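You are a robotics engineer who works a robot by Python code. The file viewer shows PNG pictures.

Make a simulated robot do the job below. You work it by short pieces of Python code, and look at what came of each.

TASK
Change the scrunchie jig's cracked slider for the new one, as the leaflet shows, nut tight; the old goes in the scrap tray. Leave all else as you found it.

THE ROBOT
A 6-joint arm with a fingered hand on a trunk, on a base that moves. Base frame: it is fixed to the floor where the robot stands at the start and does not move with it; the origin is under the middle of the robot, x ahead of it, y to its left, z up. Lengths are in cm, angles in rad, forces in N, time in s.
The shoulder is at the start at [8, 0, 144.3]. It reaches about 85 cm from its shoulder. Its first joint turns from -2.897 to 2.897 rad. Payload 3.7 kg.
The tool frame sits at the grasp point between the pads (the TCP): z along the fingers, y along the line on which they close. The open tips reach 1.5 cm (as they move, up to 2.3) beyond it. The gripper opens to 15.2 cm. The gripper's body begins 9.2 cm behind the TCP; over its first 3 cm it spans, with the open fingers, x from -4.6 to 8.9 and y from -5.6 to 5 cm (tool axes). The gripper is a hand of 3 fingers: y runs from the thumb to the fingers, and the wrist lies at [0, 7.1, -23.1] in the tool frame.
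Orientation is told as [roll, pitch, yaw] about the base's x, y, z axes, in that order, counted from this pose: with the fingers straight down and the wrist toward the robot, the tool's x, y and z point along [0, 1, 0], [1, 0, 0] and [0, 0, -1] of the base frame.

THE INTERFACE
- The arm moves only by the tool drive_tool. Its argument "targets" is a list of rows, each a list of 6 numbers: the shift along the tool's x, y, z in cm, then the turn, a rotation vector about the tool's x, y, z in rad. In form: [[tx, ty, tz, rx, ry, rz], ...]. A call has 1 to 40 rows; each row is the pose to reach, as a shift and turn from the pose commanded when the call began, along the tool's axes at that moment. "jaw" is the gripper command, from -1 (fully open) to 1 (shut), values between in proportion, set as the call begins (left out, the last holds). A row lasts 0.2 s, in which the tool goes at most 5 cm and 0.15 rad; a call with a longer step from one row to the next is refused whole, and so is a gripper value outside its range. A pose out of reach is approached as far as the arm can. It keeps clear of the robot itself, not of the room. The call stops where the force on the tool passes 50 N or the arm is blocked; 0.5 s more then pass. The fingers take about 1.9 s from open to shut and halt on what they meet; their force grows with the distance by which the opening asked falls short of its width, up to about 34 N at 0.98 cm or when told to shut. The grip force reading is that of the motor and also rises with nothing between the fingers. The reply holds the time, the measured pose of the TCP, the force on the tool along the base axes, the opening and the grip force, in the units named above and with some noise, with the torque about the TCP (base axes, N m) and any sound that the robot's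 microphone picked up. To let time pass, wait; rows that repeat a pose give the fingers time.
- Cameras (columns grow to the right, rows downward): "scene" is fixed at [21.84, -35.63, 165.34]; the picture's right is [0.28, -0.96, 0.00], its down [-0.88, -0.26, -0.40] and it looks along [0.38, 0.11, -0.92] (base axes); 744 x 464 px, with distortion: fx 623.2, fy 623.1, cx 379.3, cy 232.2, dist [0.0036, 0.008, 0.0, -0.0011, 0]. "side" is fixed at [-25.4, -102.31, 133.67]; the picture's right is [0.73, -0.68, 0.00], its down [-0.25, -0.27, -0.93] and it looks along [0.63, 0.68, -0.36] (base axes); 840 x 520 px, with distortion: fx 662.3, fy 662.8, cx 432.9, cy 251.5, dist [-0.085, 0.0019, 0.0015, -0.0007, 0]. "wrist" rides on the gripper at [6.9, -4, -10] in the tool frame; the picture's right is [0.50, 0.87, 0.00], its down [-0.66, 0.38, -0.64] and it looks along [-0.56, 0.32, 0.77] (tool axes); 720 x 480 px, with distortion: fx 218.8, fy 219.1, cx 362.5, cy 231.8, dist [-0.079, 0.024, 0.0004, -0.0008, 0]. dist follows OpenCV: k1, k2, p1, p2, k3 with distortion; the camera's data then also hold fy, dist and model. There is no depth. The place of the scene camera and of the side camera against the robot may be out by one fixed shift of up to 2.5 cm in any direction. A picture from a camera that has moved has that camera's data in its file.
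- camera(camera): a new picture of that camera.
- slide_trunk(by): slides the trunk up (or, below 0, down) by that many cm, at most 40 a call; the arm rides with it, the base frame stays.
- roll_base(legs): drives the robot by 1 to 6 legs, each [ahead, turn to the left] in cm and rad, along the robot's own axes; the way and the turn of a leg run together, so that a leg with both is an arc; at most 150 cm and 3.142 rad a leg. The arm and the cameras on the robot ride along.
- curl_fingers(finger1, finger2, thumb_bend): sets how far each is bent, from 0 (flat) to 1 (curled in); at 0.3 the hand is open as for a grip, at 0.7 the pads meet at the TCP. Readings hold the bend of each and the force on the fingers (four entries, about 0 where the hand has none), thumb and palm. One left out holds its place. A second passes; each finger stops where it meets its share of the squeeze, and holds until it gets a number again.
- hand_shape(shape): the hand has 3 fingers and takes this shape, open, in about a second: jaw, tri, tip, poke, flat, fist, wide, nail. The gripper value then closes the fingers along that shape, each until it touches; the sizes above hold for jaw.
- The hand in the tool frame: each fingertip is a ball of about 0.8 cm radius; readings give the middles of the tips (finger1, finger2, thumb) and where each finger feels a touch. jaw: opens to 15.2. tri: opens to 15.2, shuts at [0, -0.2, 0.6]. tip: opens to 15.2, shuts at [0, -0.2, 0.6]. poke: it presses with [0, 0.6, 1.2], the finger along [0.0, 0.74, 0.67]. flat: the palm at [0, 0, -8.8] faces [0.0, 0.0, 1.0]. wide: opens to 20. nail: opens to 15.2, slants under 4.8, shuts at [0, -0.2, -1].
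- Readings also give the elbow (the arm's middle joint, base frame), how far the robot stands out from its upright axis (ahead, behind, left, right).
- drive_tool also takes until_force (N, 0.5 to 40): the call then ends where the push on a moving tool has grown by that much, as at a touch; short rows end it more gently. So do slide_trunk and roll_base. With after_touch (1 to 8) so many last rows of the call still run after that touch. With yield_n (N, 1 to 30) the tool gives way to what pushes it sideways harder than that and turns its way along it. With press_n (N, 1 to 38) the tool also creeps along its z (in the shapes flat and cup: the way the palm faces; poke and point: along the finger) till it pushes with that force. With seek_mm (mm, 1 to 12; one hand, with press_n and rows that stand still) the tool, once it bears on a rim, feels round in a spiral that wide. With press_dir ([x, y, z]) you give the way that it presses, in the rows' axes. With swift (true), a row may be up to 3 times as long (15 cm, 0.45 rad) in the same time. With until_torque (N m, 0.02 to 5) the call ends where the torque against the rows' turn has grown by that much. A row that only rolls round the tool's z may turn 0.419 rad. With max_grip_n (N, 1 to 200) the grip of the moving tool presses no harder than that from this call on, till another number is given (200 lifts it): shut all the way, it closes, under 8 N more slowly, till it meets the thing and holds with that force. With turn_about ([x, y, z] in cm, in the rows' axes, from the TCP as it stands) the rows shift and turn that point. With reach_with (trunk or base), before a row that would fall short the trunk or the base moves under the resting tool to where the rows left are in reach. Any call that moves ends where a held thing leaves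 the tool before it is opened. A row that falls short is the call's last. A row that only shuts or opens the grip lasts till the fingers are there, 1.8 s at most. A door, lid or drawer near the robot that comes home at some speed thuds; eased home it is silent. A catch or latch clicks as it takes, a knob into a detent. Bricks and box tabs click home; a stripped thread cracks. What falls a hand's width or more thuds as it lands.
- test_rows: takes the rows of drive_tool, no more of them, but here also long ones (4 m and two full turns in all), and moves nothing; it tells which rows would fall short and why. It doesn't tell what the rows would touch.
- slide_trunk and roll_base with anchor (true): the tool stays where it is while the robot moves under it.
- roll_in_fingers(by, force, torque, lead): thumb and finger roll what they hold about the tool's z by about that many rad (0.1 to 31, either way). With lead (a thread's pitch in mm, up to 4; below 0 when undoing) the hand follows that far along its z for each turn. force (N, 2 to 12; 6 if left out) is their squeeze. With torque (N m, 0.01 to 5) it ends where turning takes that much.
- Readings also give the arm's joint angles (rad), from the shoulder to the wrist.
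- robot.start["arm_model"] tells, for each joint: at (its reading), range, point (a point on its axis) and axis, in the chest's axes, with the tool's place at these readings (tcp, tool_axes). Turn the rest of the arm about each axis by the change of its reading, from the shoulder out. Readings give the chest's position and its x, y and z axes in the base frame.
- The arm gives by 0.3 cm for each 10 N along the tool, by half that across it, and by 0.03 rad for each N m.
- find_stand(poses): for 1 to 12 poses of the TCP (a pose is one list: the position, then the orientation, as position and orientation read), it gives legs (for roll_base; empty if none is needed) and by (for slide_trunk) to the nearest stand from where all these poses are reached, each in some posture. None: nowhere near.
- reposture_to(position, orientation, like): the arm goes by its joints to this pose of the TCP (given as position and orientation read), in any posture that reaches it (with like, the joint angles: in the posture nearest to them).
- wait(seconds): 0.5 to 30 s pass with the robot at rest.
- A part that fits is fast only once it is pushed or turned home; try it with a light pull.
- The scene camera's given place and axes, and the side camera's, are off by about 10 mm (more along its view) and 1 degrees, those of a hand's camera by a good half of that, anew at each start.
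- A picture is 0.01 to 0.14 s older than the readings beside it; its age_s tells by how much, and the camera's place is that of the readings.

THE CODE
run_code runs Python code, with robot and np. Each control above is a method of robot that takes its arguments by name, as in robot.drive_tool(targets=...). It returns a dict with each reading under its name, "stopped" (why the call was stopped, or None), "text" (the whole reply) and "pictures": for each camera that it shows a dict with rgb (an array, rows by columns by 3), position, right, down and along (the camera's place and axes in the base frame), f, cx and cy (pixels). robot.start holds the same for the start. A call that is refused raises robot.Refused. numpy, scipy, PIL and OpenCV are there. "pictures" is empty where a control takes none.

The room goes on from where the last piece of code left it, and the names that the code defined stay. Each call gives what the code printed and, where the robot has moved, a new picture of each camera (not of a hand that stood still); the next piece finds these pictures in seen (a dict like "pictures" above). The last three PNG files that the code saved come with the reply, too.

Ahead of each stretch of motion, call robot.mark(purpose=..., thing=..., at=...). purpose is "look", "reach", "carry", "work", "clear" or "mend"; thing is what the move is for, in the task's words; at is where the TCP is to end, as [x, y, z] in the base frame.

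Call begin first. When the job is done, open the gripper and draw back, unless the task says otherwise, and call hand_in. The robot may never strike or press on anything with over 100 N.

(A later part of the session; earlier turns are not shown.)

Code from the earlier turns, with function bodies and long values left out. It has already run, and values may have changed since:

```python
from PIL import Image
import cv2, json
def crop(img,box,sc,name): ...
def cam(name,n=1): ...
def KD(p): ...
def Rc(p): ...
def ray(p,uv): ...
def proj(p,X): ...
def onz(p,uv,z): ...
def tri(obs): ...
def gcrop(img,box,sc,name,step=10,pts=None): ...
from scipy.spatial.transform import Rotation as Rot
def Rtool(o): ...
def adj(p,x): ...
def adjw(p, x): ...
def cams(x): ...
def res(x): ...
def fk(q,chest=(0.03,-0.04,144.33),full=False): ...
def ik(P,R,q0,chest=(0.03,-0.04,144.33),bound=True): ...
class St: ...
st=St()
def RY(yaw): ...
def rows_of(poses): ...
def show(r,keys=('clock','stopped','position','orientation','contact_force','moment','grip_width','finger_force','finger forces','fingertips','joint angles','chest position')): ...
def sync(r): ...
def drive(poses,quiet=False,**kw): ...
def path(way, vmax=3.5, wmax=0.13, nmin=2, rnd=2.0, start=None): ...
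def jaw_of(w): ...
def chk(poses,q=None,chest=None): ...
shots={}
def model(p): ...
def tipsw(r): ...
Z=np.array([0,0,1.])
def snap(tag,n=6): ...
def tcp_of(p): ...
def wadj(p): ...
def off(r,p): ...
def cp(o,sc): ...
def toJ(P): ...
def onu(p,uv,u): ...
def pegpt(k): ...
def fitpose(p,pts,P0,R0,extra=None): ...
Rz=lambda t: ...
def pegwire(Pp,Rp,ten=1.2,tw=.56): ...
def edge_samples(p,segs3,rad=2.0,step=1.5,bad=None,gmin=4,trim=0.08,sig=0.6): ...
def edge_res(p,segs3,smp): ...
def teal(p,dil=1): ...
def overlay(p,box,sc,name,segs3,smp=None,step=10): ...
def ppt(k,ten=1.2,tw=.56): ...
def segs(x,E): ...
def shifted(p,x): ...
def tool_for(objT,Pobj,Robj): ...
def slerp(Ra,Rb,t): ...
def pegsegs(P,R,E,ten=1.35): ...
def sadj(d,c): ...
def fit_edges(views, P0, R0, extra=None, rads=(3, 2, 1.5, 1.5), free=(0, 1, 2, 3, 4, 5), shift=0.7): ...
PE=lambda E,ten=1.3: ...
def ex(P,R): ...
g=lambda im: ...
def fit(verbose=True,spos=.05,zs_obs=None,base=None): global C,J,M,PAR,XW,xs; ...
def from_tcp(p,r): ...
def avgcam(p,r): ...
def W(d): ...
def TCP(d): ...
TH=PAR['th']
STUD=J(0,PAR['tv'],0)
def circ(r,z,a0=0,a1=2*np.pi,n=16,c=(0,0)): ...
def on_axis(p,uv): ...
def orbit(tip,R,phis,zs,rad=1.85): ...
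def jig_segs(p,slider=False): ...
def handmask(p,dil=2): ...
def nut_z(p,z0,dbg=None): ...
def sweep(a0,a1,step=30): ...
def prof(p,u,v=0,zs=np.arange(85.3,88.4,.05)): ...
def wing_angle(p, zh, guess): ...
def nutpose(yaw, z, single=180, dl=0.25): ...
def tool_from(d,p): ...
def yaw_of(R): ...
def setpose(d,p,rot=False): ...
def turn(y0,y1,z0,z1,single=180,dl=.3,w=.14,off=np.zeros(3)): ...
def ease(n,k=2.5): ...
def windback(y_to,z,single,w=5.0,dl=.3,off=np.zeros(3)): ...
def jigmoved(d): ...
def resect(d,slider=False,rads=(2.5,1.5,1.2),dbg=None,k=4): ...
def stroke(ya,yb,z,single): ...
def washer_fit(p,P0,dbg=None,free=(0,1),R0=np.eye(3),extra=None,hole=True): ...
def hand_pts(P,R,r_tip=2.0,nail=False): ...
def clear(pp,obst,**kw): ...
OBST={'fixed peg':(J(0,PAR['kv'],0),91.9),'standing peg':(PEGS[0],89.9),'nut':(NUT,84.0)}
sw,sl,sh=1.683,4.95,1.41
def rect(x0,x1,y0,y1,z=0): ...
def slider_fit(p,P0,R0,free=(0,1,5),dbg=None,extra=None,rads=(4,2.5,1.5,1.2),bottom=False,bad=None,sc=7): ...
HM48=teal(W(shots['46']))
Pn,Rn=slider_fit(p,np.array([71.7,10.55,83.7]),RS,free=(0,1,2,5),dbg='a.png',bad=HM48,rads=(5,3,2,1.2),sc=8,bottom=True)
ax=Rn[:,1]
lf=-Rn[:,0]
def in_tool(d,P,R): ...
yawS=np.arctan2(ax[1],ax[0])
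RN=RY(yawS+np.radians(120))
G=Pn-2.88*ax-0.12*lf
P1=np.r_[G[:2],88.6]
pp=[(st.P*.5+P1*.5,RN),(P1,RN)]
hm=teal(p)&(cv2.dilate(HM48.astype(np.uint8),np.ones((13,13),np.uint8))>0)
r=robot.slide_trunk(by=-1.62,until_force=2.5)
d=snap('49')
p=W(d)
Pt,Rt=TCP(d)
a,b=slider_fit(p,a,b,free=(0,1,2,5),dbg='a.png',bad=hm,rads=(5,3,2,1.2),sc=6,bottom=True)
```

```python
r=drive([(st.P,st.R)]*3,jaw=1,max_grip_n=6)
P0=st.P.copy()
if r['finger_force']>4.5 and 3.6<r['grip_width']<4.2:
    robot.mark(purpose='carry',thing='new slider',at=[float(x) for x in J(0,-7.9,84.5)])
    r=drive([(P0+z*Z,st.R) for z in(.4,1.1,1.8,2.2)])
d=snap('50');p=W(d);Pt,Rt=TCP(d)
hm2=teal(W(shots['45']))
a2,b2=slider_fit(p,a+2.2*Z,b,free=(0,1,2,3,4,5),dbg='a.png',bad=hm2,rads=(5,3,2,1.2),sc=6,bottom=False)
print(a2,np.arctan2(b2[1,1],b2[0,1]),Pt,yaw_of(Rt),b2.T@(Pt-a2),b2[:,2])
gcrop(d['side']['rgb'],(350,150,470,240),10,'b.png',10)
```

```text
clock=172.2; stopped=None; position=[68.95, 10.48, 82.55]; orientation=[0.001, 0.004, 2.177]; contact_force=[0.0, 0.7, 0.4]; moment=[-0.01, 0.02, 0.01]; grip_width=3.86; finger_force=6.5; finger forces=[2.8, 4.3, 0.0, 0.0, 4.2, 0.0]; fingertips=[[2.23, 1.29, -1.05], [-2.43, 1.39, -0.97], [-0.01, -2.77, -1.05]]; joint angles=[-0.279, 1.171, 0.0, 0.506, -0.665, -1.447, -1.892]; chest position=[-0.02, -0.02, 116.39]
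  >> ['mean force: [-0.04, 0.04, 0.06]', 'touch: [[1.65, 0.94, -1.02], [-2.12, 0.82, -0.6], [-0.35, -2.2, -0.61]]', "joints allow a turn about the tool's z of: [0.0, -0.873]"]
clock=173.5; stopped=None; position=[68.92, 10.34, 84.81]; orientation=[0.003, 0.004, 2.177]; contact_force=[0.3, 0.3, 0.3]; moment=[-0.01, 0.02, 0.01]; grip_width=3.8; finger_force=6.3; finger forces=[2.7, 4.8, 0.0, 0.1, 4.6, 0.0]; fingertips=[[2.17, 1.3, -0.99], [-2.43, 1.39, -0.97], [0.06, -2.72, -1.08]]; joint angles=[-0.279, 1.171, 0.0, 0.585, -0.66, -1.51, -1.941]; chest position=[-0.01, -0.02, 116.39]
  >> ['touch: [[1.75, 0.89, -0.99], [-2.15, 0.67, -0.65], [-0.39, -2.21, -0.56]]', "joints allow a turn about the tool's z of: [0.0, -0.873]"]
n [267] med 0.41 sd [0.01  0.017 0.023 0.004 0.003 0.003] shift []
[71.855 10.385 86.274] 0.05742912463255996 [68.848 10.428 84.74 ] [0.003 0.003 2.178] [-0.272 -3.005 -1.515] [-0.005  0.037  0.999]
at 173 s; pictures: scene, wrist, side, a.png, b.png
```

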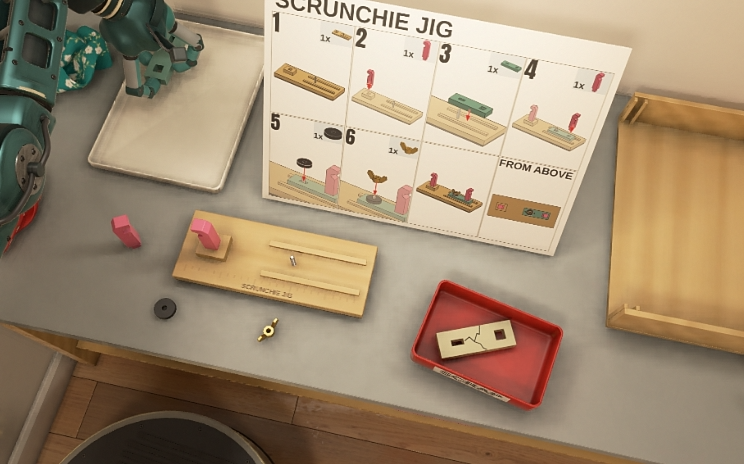

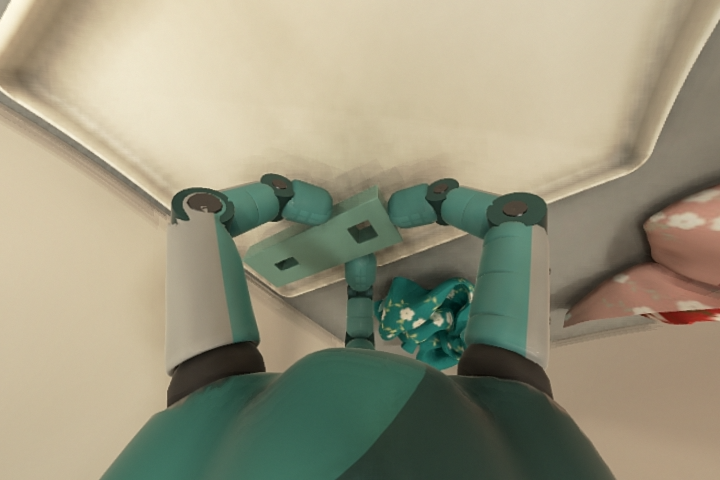

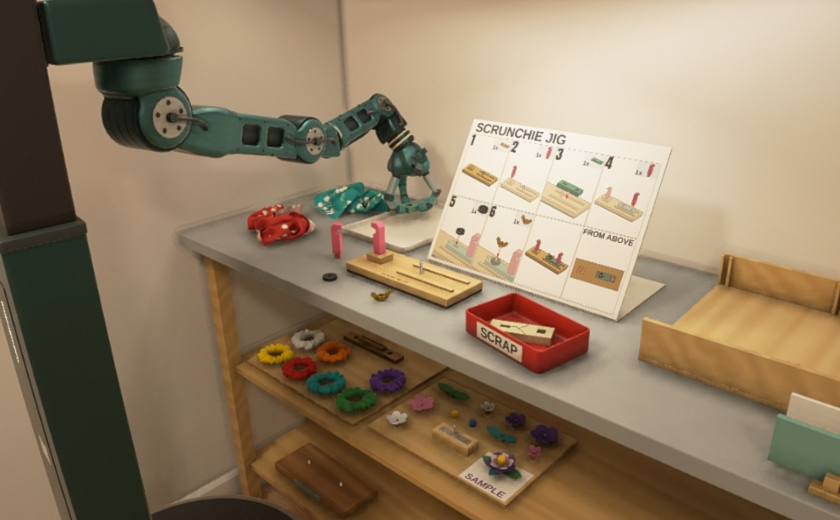

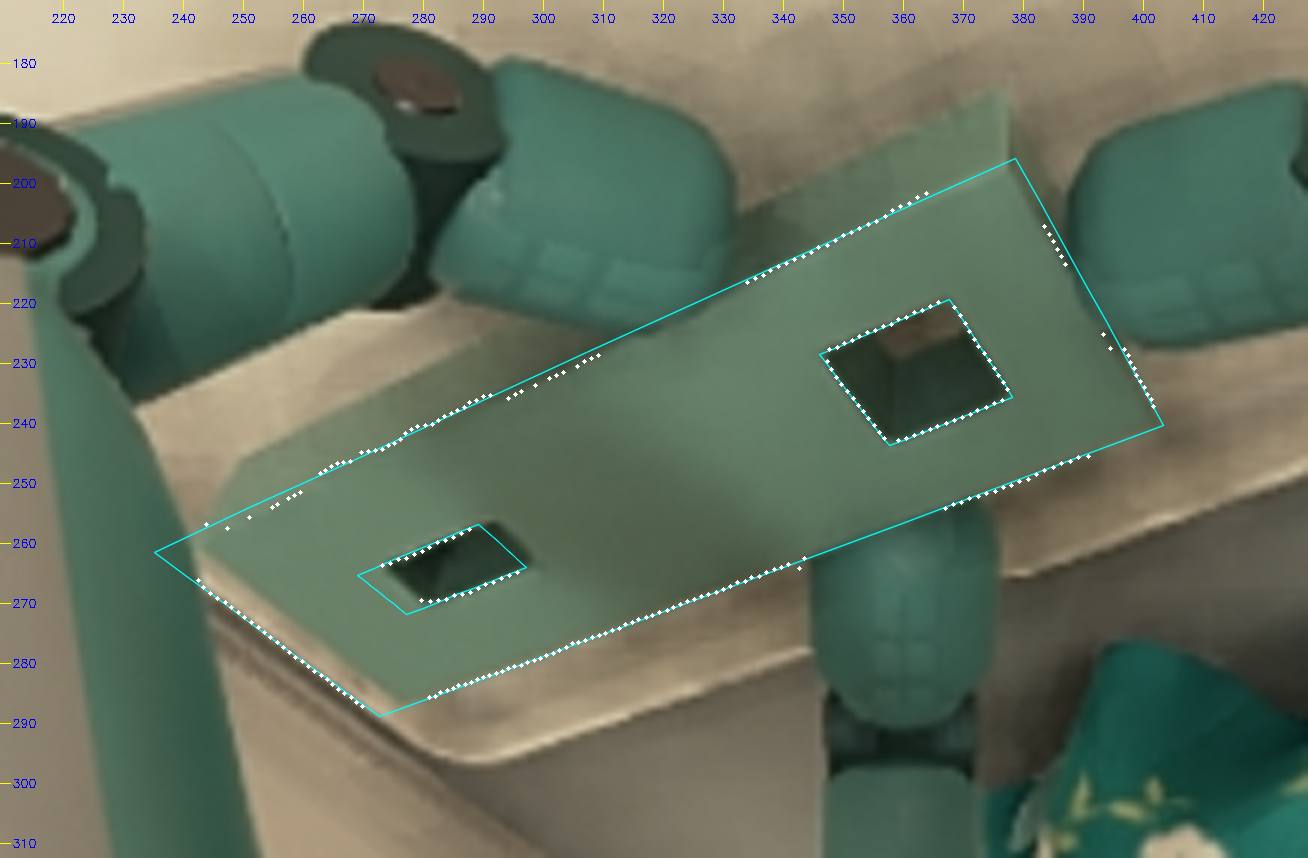

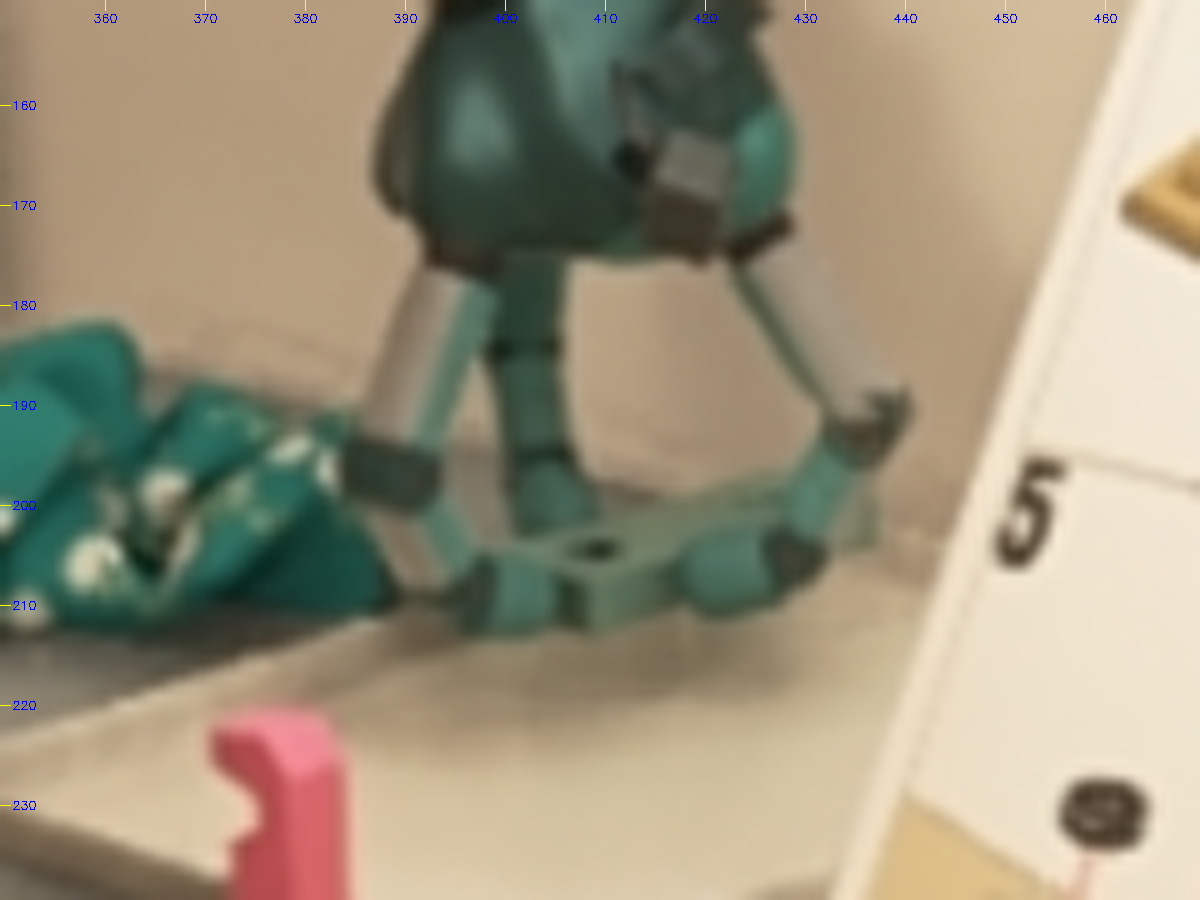

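```python
from scipy.interpolate import PchipInterpolator
from scipy.ndimage import gaussian_filter1d, maximum_filter1d
ch0=np.array([0,0,144.39]);qc=np.array(st.r['joint angles'])
Pa=st.P+[0,0,28.0];ya=yaw_of(st.R)[2];yb=TH+np.radians(210-360);Pb=J(0,-7.95,90.0)
print(Pa,ya,yb)
def plan(N=200):
    s=np.linspace(0,1,N)
    Pw=PchipInterpolator([0,.2,.45,.7,.88,1],[Pa,[59,5,105],[50.5,-8,98.5],[47.5,-20,96],[46.6,-24.7,94],Pb])(s)
    yw=ya+(yb-ya)*np.clip(s/.95,0,1)
    yw=np.r_[yw[:N//2],gaussian_filter1d(yw,4,mode='nearest')[N//2:]];yw[-1]=yb
    def Rof(i,t):
        az=np.arctan2(Pw[i][1],Pw[i][0]-8);return Rot.from_rotvec(-t*np.array([-np.sin(az),np.cos(az),0])).as_matrix()@RY(yw[i])
    q=qc;tl=[]
    for i in range(0,N,4):
        t=0
        while True:
            qq,e=ik(Pw[i],Rof(i,t),q,ch0,bound=False)
            if qq[5]>-1.92 or t>.9: break
            t+=.03
        q=qq;tl.append(t)
    print(np.round(tl,2))
    t=np.interp(np.arange(N),np.arange(0,N,4),tl);t=gaussian_filter1d(maximum_filter1d(t,21),9,mode='constant');t*=np.minimum(1,np.arange(N)/15)
    return [(Pw[i],Rof(i,t[i])) for i in range(N)]
dense=plan()
def resample(dense,vmax=4.0,wmax=.143):
    c=[0]
    for (P0,R0),(P1,R1) in zip(dense[:-1],dense[1:]): c.append(c[-1]+max(np.linalg.norm(P1-P0)/vmax,np.linalg.norm(Rot.from_matrix(R1@R0.T).as_rotvec())/wmax))
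    c=np.array(c);L=c[-1];n=int(np.ceil(L+2))
    v=np.minimum(1,np.minimum(np.arange(n)+1,n-np.arange(n))/3.0);s=np.cumsum(v)/v.sum()*L
    out=[]
    for x in s:
        f=np.interp(x,c,np.arange(len(c)));i=min(int(f),len(c)-2);a_=f-i
        out.append((dense[i][0]*(1-a_)+dense[i+1][0]*a_,slerp(dense[i][1],dense[i+1][1],a_)))
    return out
pp=resample(dense);print(len(pp))
chk(pp[::2]+[pp[-1]],qc,ch0)
print(clear(pp,OBST,nail=True,r_tip=2.7))
tip=np.array([P+R@(Rt.T@(a+[0,0,2.2]+b[:,1]*4.95-Pt)) for P,R in pp]);print(tip[::3].round(1))
```

```text
[ 68.827  10.395 112.78 ] 2.1715258709225136 -2.526590951603387
[0.   0.   0.   0.   0.   0.   0.   0.36 0.48 0.57 0.63 0.69 0.72 0.75
 0.78 0.81 0.81 0.81 0.84 0.84 0.84 0.84 0.84 0.84 0.81 0.81 0.81 0.81
 0.78 0.78 0.75 0.72 0.69 0.66 0.63 0.57 0.51 0.45 0.39 0.3  0.18 0.
 0.   0.   0.   0.   0.   0.   0.   0.  ]
38
[ 68.3    10.238 112.359] [-0.003  0.001  2.125] [-0.28   1.139  0.644 -0.667 -1.56  -1.915] 0.0
[ 65.949   9.371 110.483] [-0.086  0.016  1.909] [-0.285  0.964  0.951 -0.718 -1.73  -1.781] 0.0
[ 63.998   8.435 108.932] [-0.297  0.001  1.723] [-0.29   0.742  1.324 -0.757 -1.803 -1.608] 0.0
[ 62.056   7.293 107.394] [-0.493 -0.085  1.548] [-0.289  0.559  1.57  -0.757 -1.818 -1.372] 0.0
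[ 59.955   5.791 105.744] [-0.628 -0.234  1.372] [-0.272  0.406  1.731 -0.712 -1.824 -1.1  ] 0.0
[ 57.707   3.751 104.004] [-0.663 -0.414  1.17 ] [-0.23   0.292  1.832 -0.618 -1.85  -0.836] 0.0
[ 55.344   0.87  102.205] [-0.608 -0.581  0.922] [-0.153  0.2    1.903 -0.49  -1.878 -0.602] 0.0
[ 53.123  -2.531 100.527] [-0.481 -0.713  0.617] [-0.047  0.129  1.948 -0.345 -1.893 -0.396] 0.0
[51.313 -6.005 99.143] [-0.29  -0.8    0.257] [ 0.077  0.083  1.966 -0.192 -1.895 -0.211] 0.0
[50.105 -9.169 98.187] [-0.052 -0.835 -0.145] [ 0.204  0.064  1.961 -0.033 -1.887 -0.036] 0.0
[ 49.188 -12.364  97.509] [ 0.186 -0.803 -0.547] [ 0.332  0.064  1.938  0.124 -1.876  0.133] 0.0
[ 48.445 -15.476  96.965] [ 0.376 -0.715 -0.908] [ 0.453  0.079  1.899  0.275 -1.857  0.303] 0.0
[ 47.868 -18.201  96.458] [ 0.492 -0.577 -1.205] [ 0.555  0.109  1.844  0.418 -1.839  0.488] 0.0
[ 47.439 -20.296  95.909] [ 0.525 -0.409 -1.445] [ 0.631  0.154  1.773  0.544 -1.823  0.697] 0.0
[ 47.084 -22.121  95.419] [ 0.477 -0.242 -1.652] [ 0.686  0.217  1.684  0.639 -1.812  0.927] 0.0
[ 46.811 -23.59   94.962] [ 0.358 -0.104 -1.846] [ 0.719  0.301  1.567  0.698 -1.802  1.17 ] 0.0
[ 46.643 -24.496  94.418] [ 0.195 -0.017 -2.05 ] [ 0.732  0.391  1.426  0.721 -1.772  1.412] 0.0
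[ 46.586 -24.738  93.525] [ 0.053  0.008 -2.29 ] [ 0.73   0.442  1.317  0.712 -1.68   1.651] 0.0
[ 46.56  -24.811  91.312] [ 0.002  0.001 -2.517] [ 0.723  0.427  1.261  0.679 -1.518  1.815] 0.0
[ 46.556 -24.821  90.   ] [ 0.     0.    -2.527] [ 0.723  0.429  1.209  0.68  -1.474  1.793] 0.0
{'fixed peg': 2.0, 'standing peg': 9.8, 'nut': 7.8, 'leaflet': 7.9}
[[ 76.2  10.6 113.6]
 [ 72.3   6.8 112.2]
 [ 67.5   2.9 111.4]
 [ 61.9  -1.6 108.5]
 [ 55.7  -6.9 104.2]
 [ 49.8 -12.   99.8]
 [ 45.4 -15.4  96.3]
 [ 42.5 -17.6  93.9]
 [ 40.9 -18.7  92.5]
 [ 40.6 -18.4  92.2]
 [ 41.2 -18.1  93.2]
 [ 43.  -17.5  94.4]
 [ 45.7 -16.9  92.5]]
at 173 s; pictures: none, as the robot has not moved
```

```python
r=robot.slide_trunk(by=28.0);show(r);st.r=r;st.P=st.P+[0,0,28.0]
print(r['text'])
dense2=[(P+Z*1.6*np.sin(np.pi*i/199)**2,R) for i,(P,R) in enumerate(dense)]
pp=resample(dense2);print(len(pp),clear(pp,OBST,nail=True,r_tip=2.7))
t=robot.test_rows(targets=rows_of(pp));print(t['text'])
```

```text
clock=177.4; stopped=None; position=[68.91, 10.46, 112.6]; orientation=[0.003, 0.002, 2.177]; contact_force=[-0.3, -0.1, 0.5]; moment=[0.0, 0.01, -0.02]; grip_width=3.77; finger_force=4.3; finger forces=[0.7, 3.8, 0.0, 0.0, 3.8, 0.1]; fingertips=[[2.31, 1.3, -1.05], [-2.43, 1.39, -0.97], [0.06, -2.72, -1.08]]; joint angles=[-0.279, 1.173, 0.0, 0.579, -0.66, -1.508, -1.939]; chest position=[-0.02, -0.08, 144.42]
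  >> ['touch: [[1.74, 0.98, -1.03], [-2.17, 0.9, -0.75], [-0.49, -2.24, -0.65]]']
clock: 177.4
position: [68.91, 10.46, 112.6]
orientation: [0.003, 0.002, 2.177]
contact_force: [-0.3, -0.1, 0.5]
moment: [0.0, 0.01, -0.02]
grip_width: 3.77
finger_force: 4.3
shape: nail
bend: [0.66, 0.65, 0.51]
finger forces: [0.7, 3.8, 0.0, 0.0, 3.8, 0.1]
fingertips: [[2.31, 1.3, -1.05], [-2.43, 1.39, -0.97], [0.06, -2.72, -1.08]]
touch: [[1.74, 0.98, -1.03], [-2.17, 0.9, -0.75], [-0.49, -2.24, -0.65]]
joint angles: [-0.279, 1.173, 0.0, 0.579, -0.66, -1.508, -1.939]
elbow: [39.62, 8.84, 134.37]
trunk travel left (down, up): [-80.3, 3.7]
robot x, y, heading: [0.07, -0.19, 0.001]
stands out: [74.3, 26.8, 30.4, 30.4]
chest position: [-0.02, -0.08, 144.42]
chest axes: [[1.0, 0.0, -0.0002], [0.0, 1.0, -0.0001], [0.0002, 0.0001, 1.0]]
38 {'fixed peg': 3.6, 'standing peg': 10.8, 'nut': 7.8, 'leaflet': 7.9}
would fall short: row 25, 26, 27, 28, 29, 30, 31, 32, 33, 34, 35, 36, 37, 38 (row 25: joint 5 at its end (1 is at the shoulder); short by 1.3 cm and 5.707 rad; another posture of the arm reaches the last pose; with reach_with the robot looks for a place from which the rows are in reach)
fingertips at the last pose, as now bent (base frame): [[46.9, -27.5, 91.0], [44.1, -23.7, 91.0], [48.9, -23.3, 91.0]]
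at 177 s; pictures: scene, wrist, side
```

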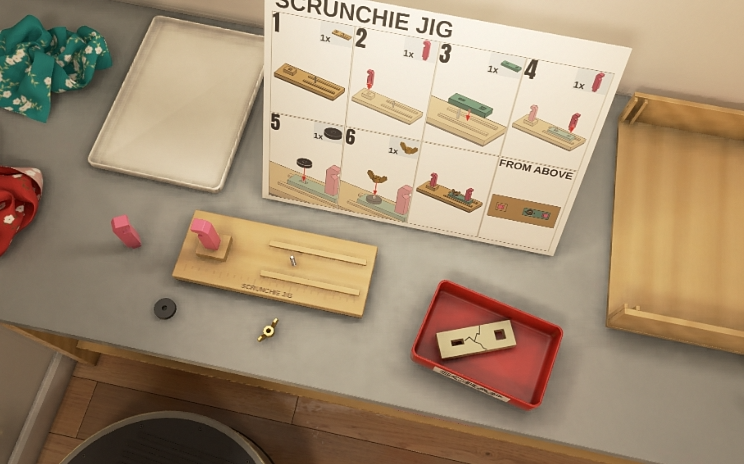

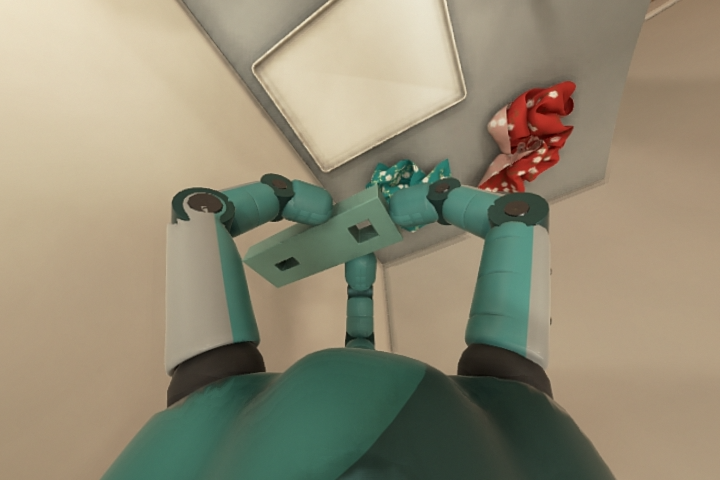

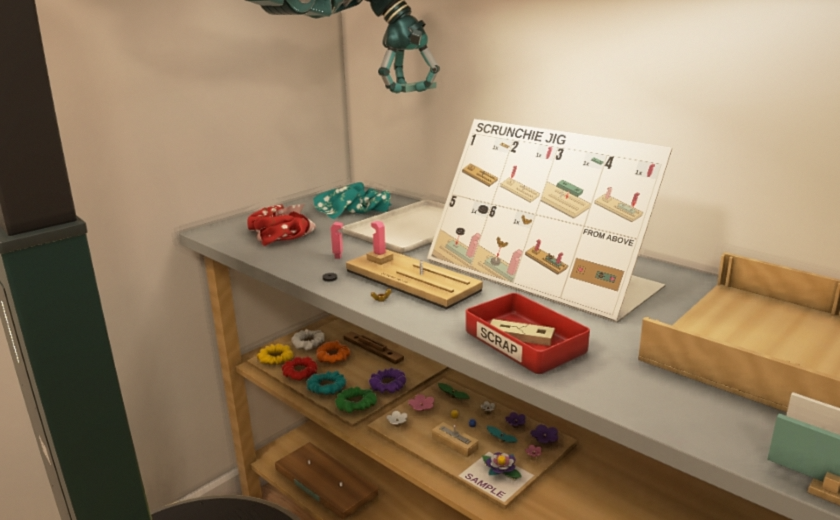

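```python
def rows_of(poses):
    out=[];prev=np.zeros(3)
    for P,R in poses:
        rv=Rot.from_matrix(st.R.T@R).as_rotvec();n=np.linalg.norm(rv)
        if n>1e-6:
            alt=rv*(1-2*np.pi/n)
            if np.linalg.norm(alt-prev)<np.linalg.norm(rv-prev): rv=alt
        prev=rv;out.append(list(map(float,np.r_[st.R.T@(np.array(P)-st.P),rv])))
    return out
rw=np.array(rows_of(pp));print(np.linalg.norm(np.diff(rw[:,3:],axis=0),axis=1).round(3))
t=robot.test_rows(targets=rows_of(pp));print(t['text'])
d=snap('51');p=W(d);Pt,Rt=TCP(d)
T49=in_tool(shots['49'],a,b)
a2,b2=slider_fit(p,Pt+Rt@(T49[0]+T49[1]@[0,.15,0]),Rt@T49[1],free=(0,1,2,3,4,5),dbg='a.png',bad=hm2,rads=(3,2,1.5,1.2),sc=6,bottom=False)
print(b2.T@(Pt-a2),b2[:,2],np.arctan2(b2[1,1],b2[0,1]))
A=cv2.resize(shots['50']['wrist']['rgb'][170:300,230:430],None,fx=6,fy=6,interpolation=cv2.INTER_CUBIC);B=cv2.resize(d['wrist']['rgb'][170:300,230:430],None,fx=6,fy=6,interpolation=cv2.INTER_CUBIC)
Image.fromarray(np.vstack([A,B])).save('b.png')
```

```text
[0.094 0.14  0.14  0.14  0.141 0.141 0.141 0.141 0.141 0.142 0.142 0.143
 0.143 0.144 0.144 0.144 0.144 0.145 0.145 0.145 0.146 0.146 0.148 0.15
 0.154 0.158 0.164 0.173 0.185 0.2   0.215 0.225 0.223 0.203 0.171 0.101
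 0.012]
every row is in reach
fingertips at the last pose, as now bent (base frame): [[46.9, -27.5, 91.0], [44.1, -23.7, 91.0], [48.9, -23.3, 91.0]]
n [296] med 0.48 sd [0.011 0.018 0.024 0.004 0.003 0.003] shift []
[-0.083 -3.054 -1.258] [0.011 0.02  1.   ] 0.08618760606980198
at 177 s; pictures: scene, wrist, side, a.png, b.png
```

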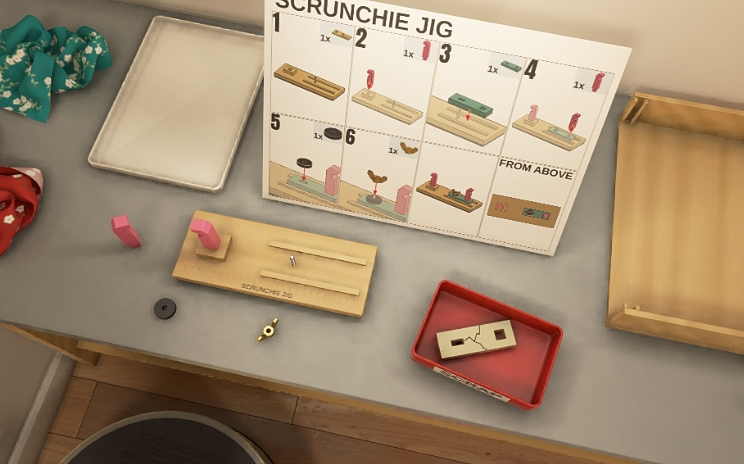

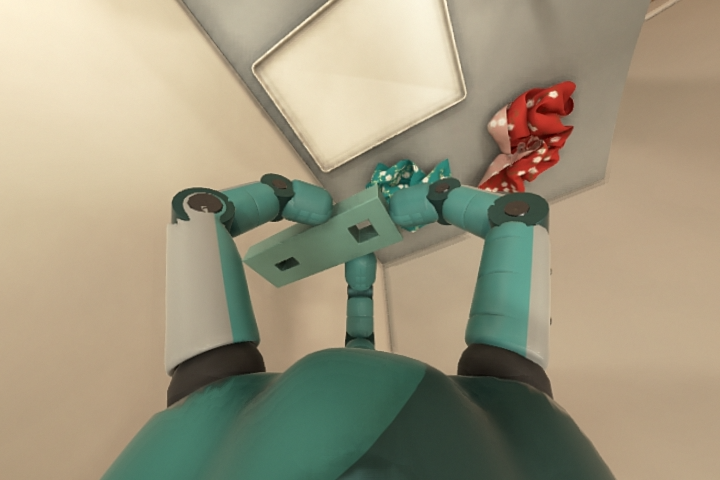

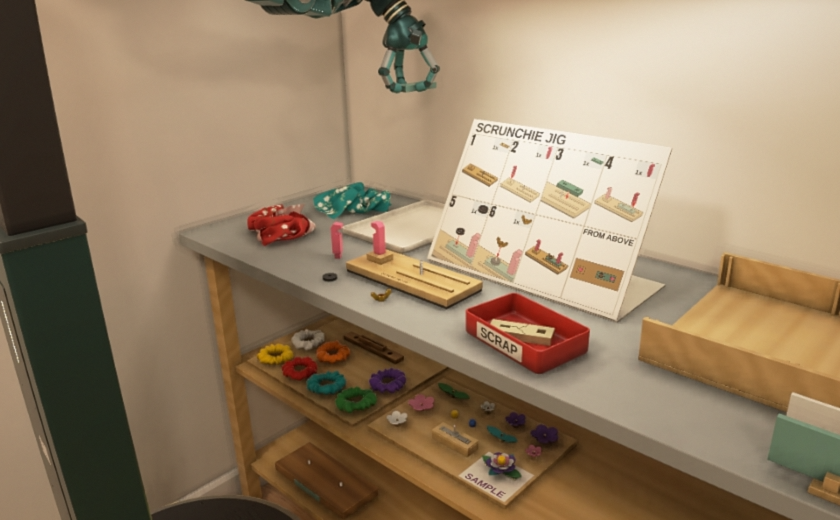

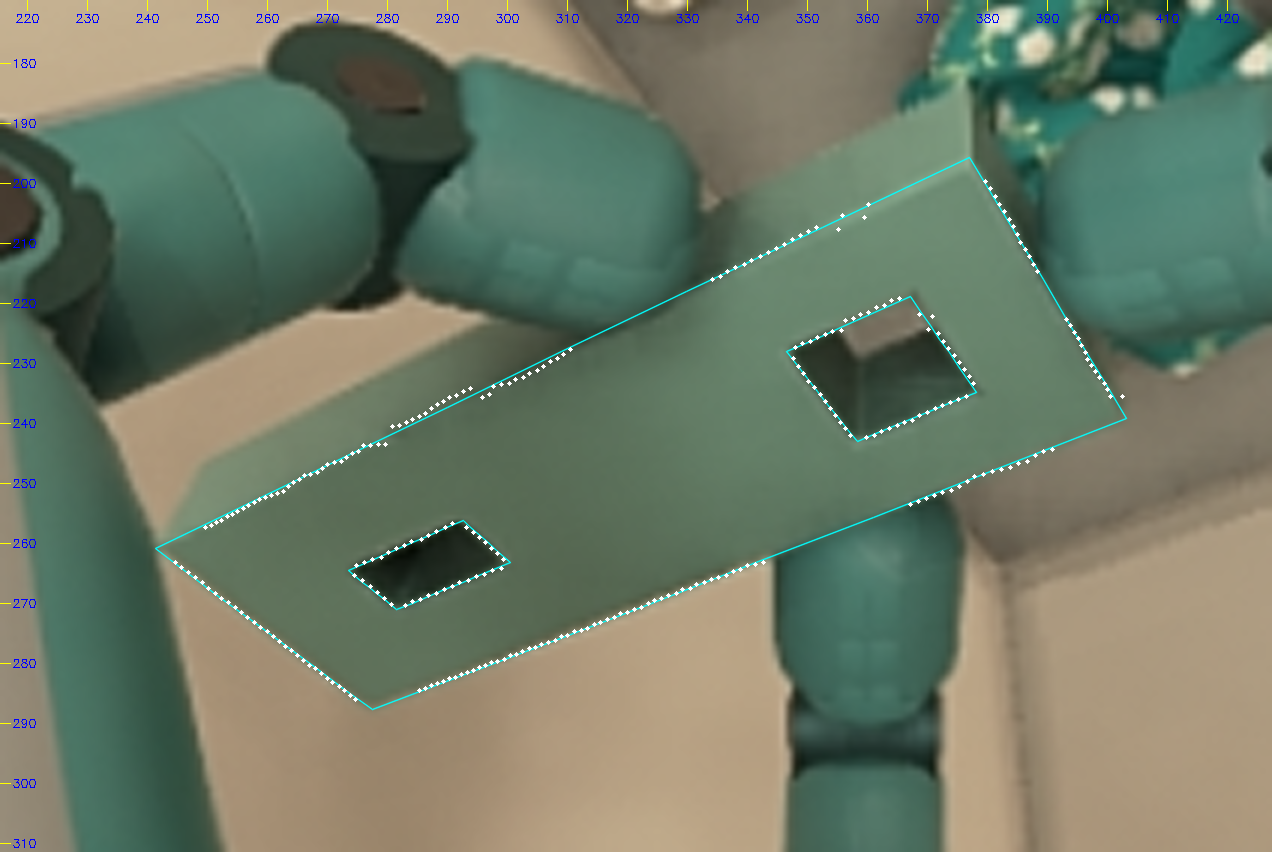

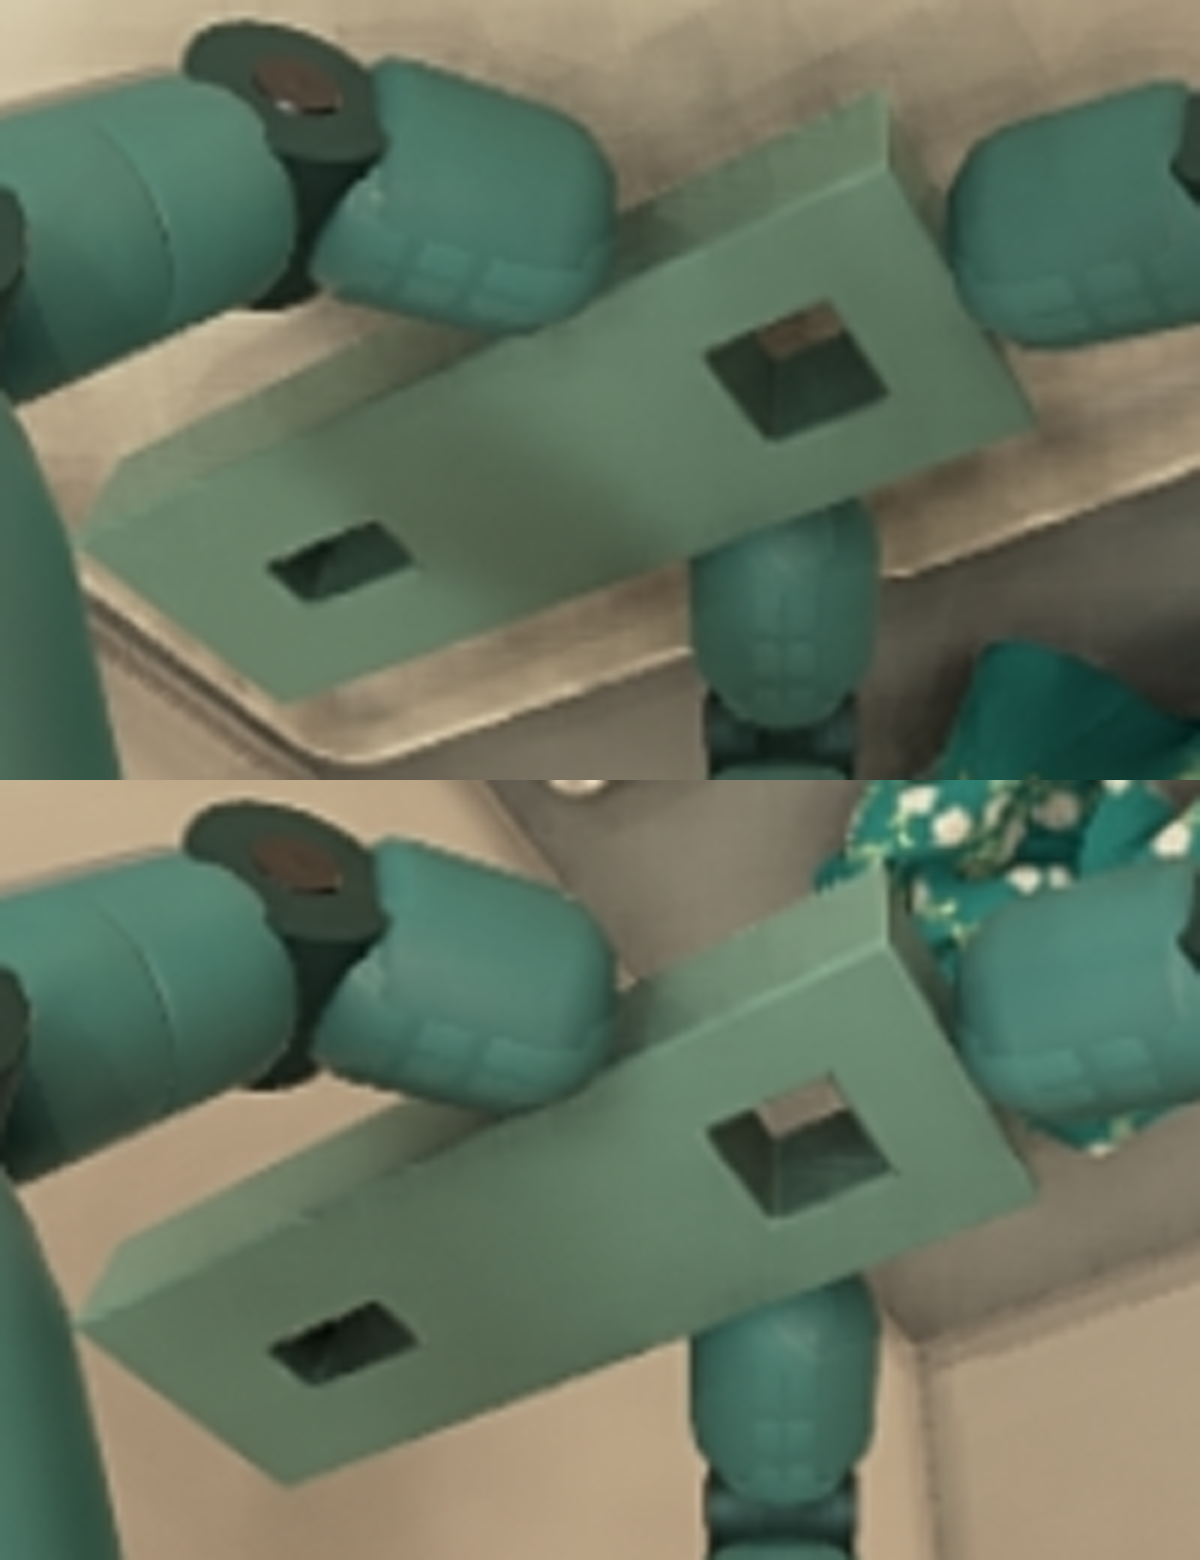

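```python
try:
    r=drive(pp)
except robot.Refused as e:
    print('refused',e)
    r=drive(pp[:19])
    if not r['stopped']: r=drive(pp[19:])
d=snap('52')
Image.fromarray(cv2.resize(d['wrist']['rgb'],None,fx=2,fy=2,interpolation=cv2.INTER_CUBIC)).save('a.png')
gcrop(d['side']['rgb'],(370,200,500,310),9,'b.png',10)
```

```text
clock=185.5; stopped=None; position=[46.54, -24.86, 89.87]; orientation=[0.001, -0.004, -2.523]; contact_force=[0.0, 0.1, -1.0]; moment=[0.01, -0.02, 0.01]; grip_width=3.79; finger_force=4.0; finger forces=[0.6, 3.8, 0.1, 0.1, 3.8, 0.1]; fingertips=[[2.31, 1.3, -1.05], [-2.43, 1.39, -0.97], [0.06, -2.72, -1.08]]; joint angles=[0.723, 0.429, 0.0, 1.21, 0.677, -1.478, 1.791]; chest position=[-0.03, -0.12, 144.42]
  >> ['touch: [[1.61, 0.92, -0.95], [-2.08, 0.82, -0.67], [-0.38, -2.15, -0.48]]', "joints allow a turn about the tool's z of: [1.047, -1.396]"]
at 185 s; pictures: scene, wrist, side, a.png, b.png
```

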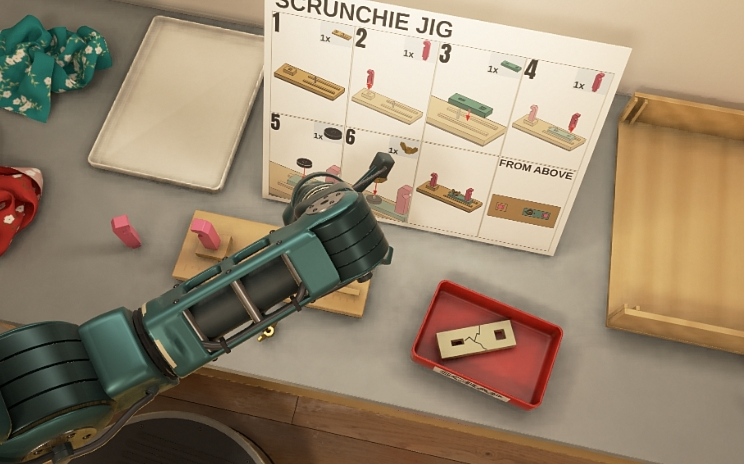

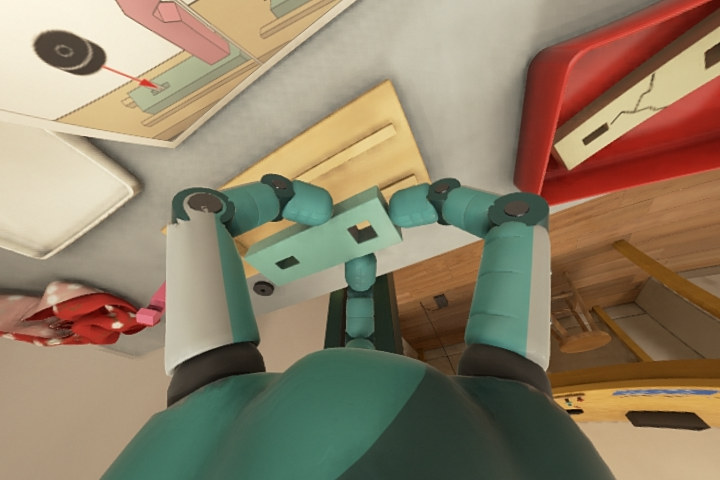

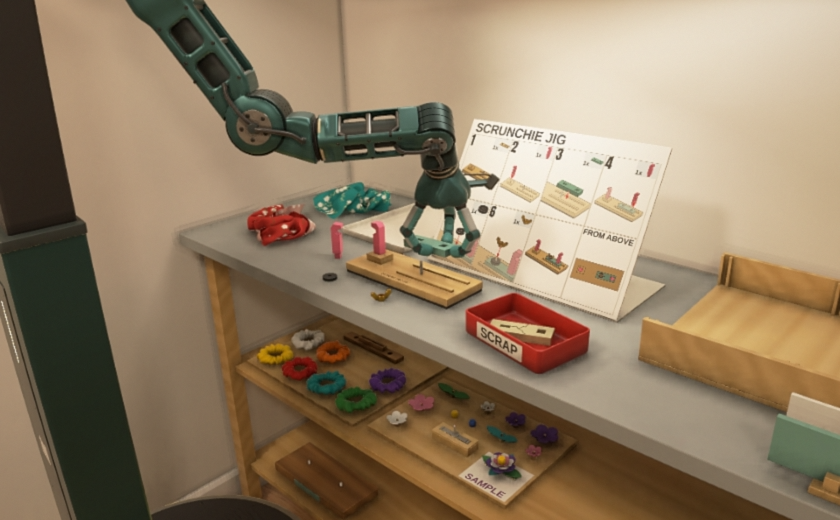

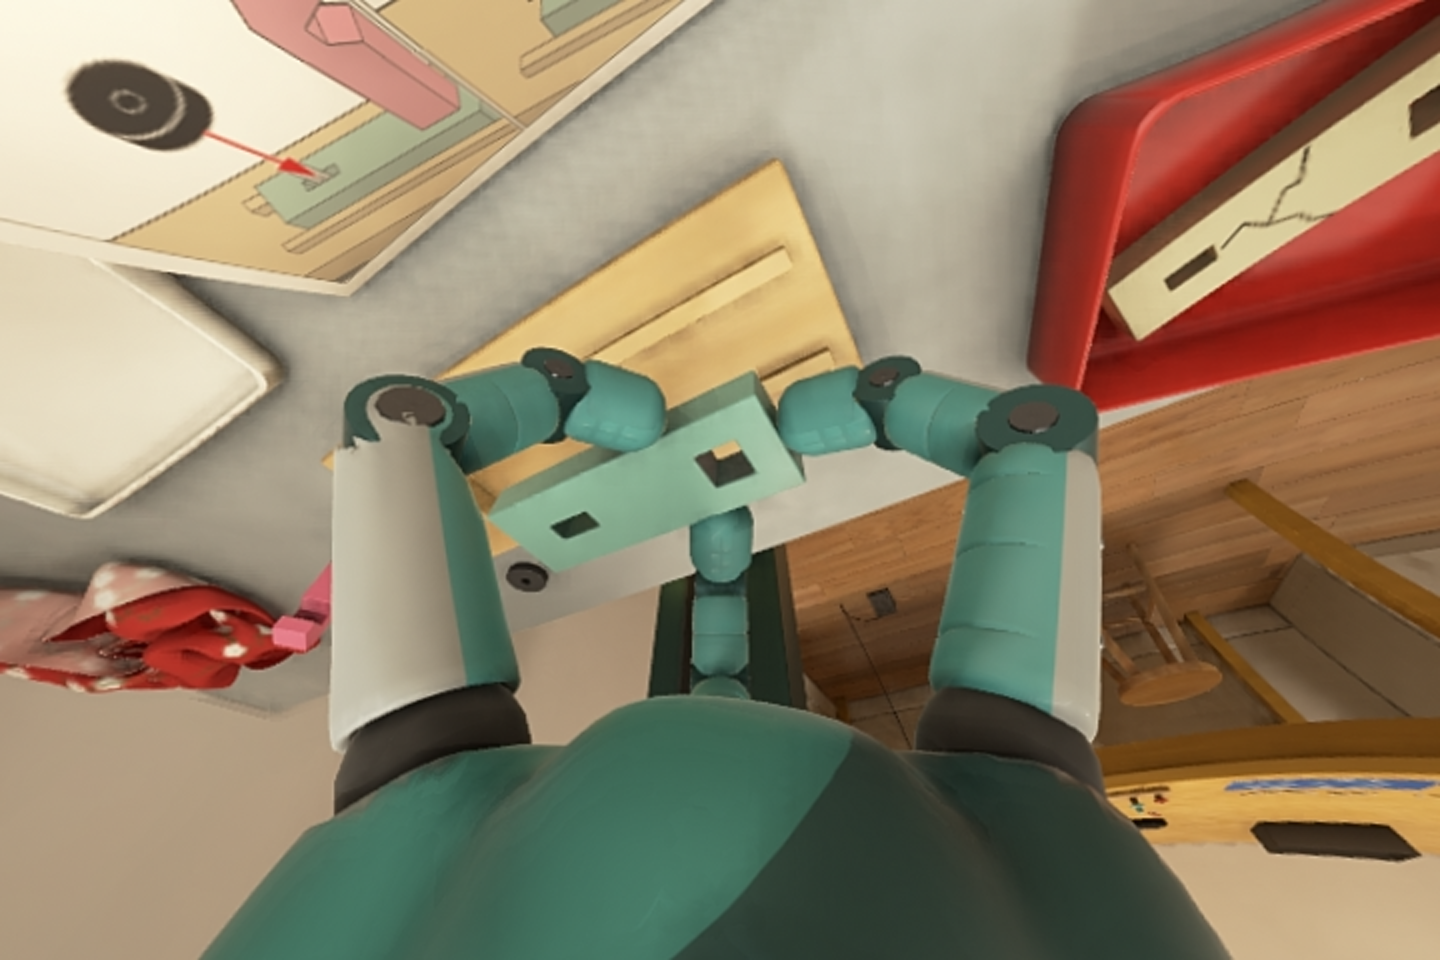

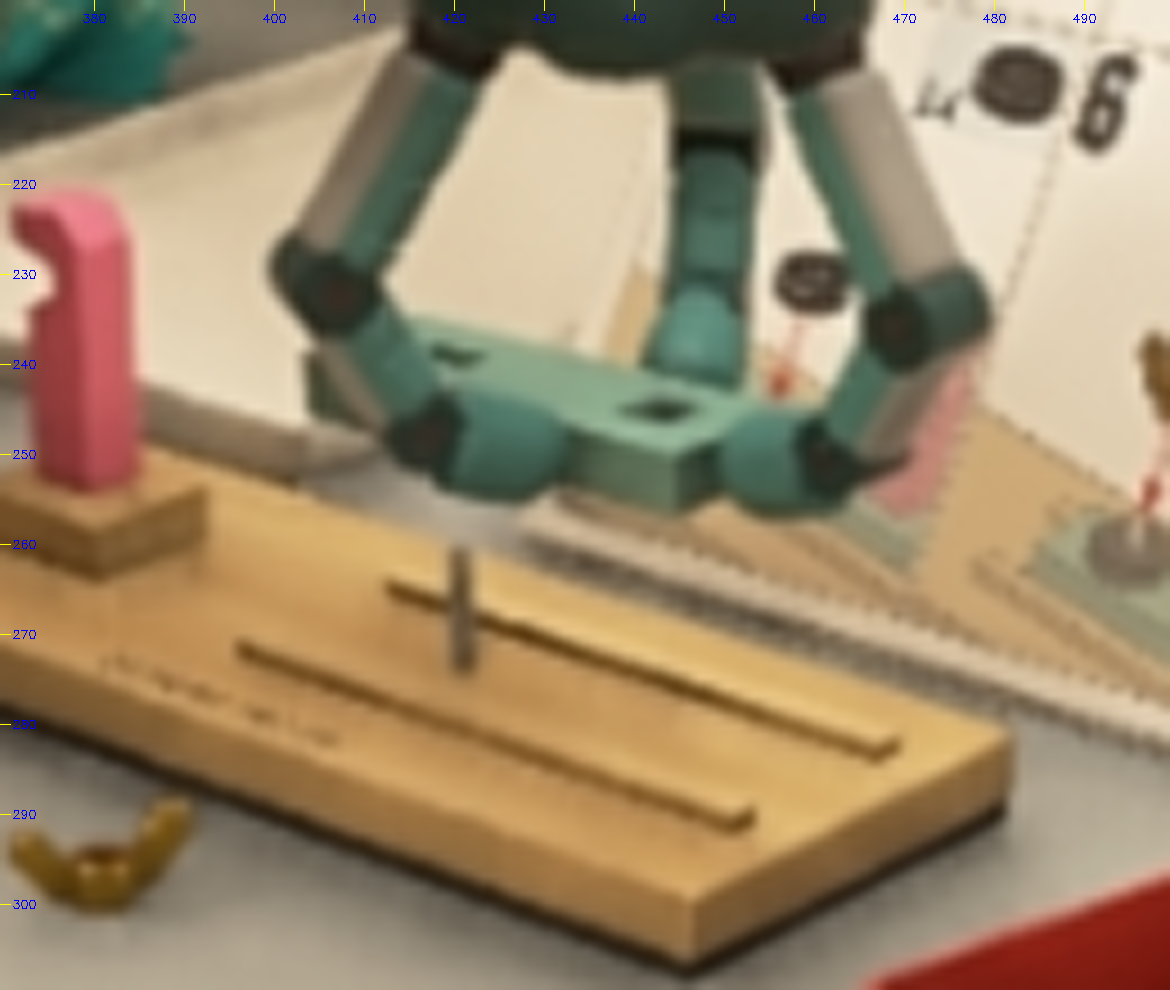

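```python
p=resect(d,False,dbg='a.png');Pt,Rt=tool_from(d,p);print('tool',toJ(Pt),yaw_of(Rt))
T51=in_tool(shots['51'],a2,b2)
a3,b3=slider_fit(p,Pt+Rt@T51[0],Rt@T51[1],free=(0,1,2,3,4,5),dbg='b.png',bad=hm2,rads=(3,2,1.5,1.2),sc=6,bottom=False)
RJ=Rz(TH)
def rep(a,b): print('centre',toJ(a),'rot',Rot.from_matrix(RJ.T@b).as_rotvec(),'slot top',toJ(a+b@[0,2.48,0]),'slot bottom',toJ(a+b@[0,2.48,-1.4]),'socket',toJ(a+b@[0,-3.18,0]))
rep(a3,b3)
a4,b4=slider_fit(p,Pt+Rt@T51[0],Rt@T51[1],free=(0,1,2,3,4,5),dbg='c.png',bad=hm2,rads=(3,2,1.5,1.2),sc=6,bottom=True)
rep(a4,b4);print(toJ(np.r_[STUD[:2],0]),sw,sl,sh)
```

```text
resect [-0.093  0.067 -0.036  0.002  0.002  0.001] 140 0.42
tool [-0.18  -7.996 89.944] [-0.002 -0.004 -2.52 ]
n [293] med 0.29 sd [0.017 0.01  0.023 0.003 0.004 0.002] shift []
centre [-0.181 -4.863 91.059] rot [-0.034  0.004  0.002] slot top [-0.186 -2.384 90.974] slot bottom [-0.192 -2.432 89.575] socket [-0.174 -8.041 91.167]
n [367] med 0.44 sd [0.012 0.007 0.017 0.003 0.003 0.002] shift []
centre [-0.261 -4.818 90.953] rot [-0.02   0.022 -0.006] slot top [-0.246 -2.338 90.903] slot bottom [-0.277 -2.366 89.504] socket [-0.28  -7.997 91.018]
[ 0.    -2.459  0.   ] 1.683 4.95 1.41
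at 185 s; pictures: a.png, b.png, c.png
```

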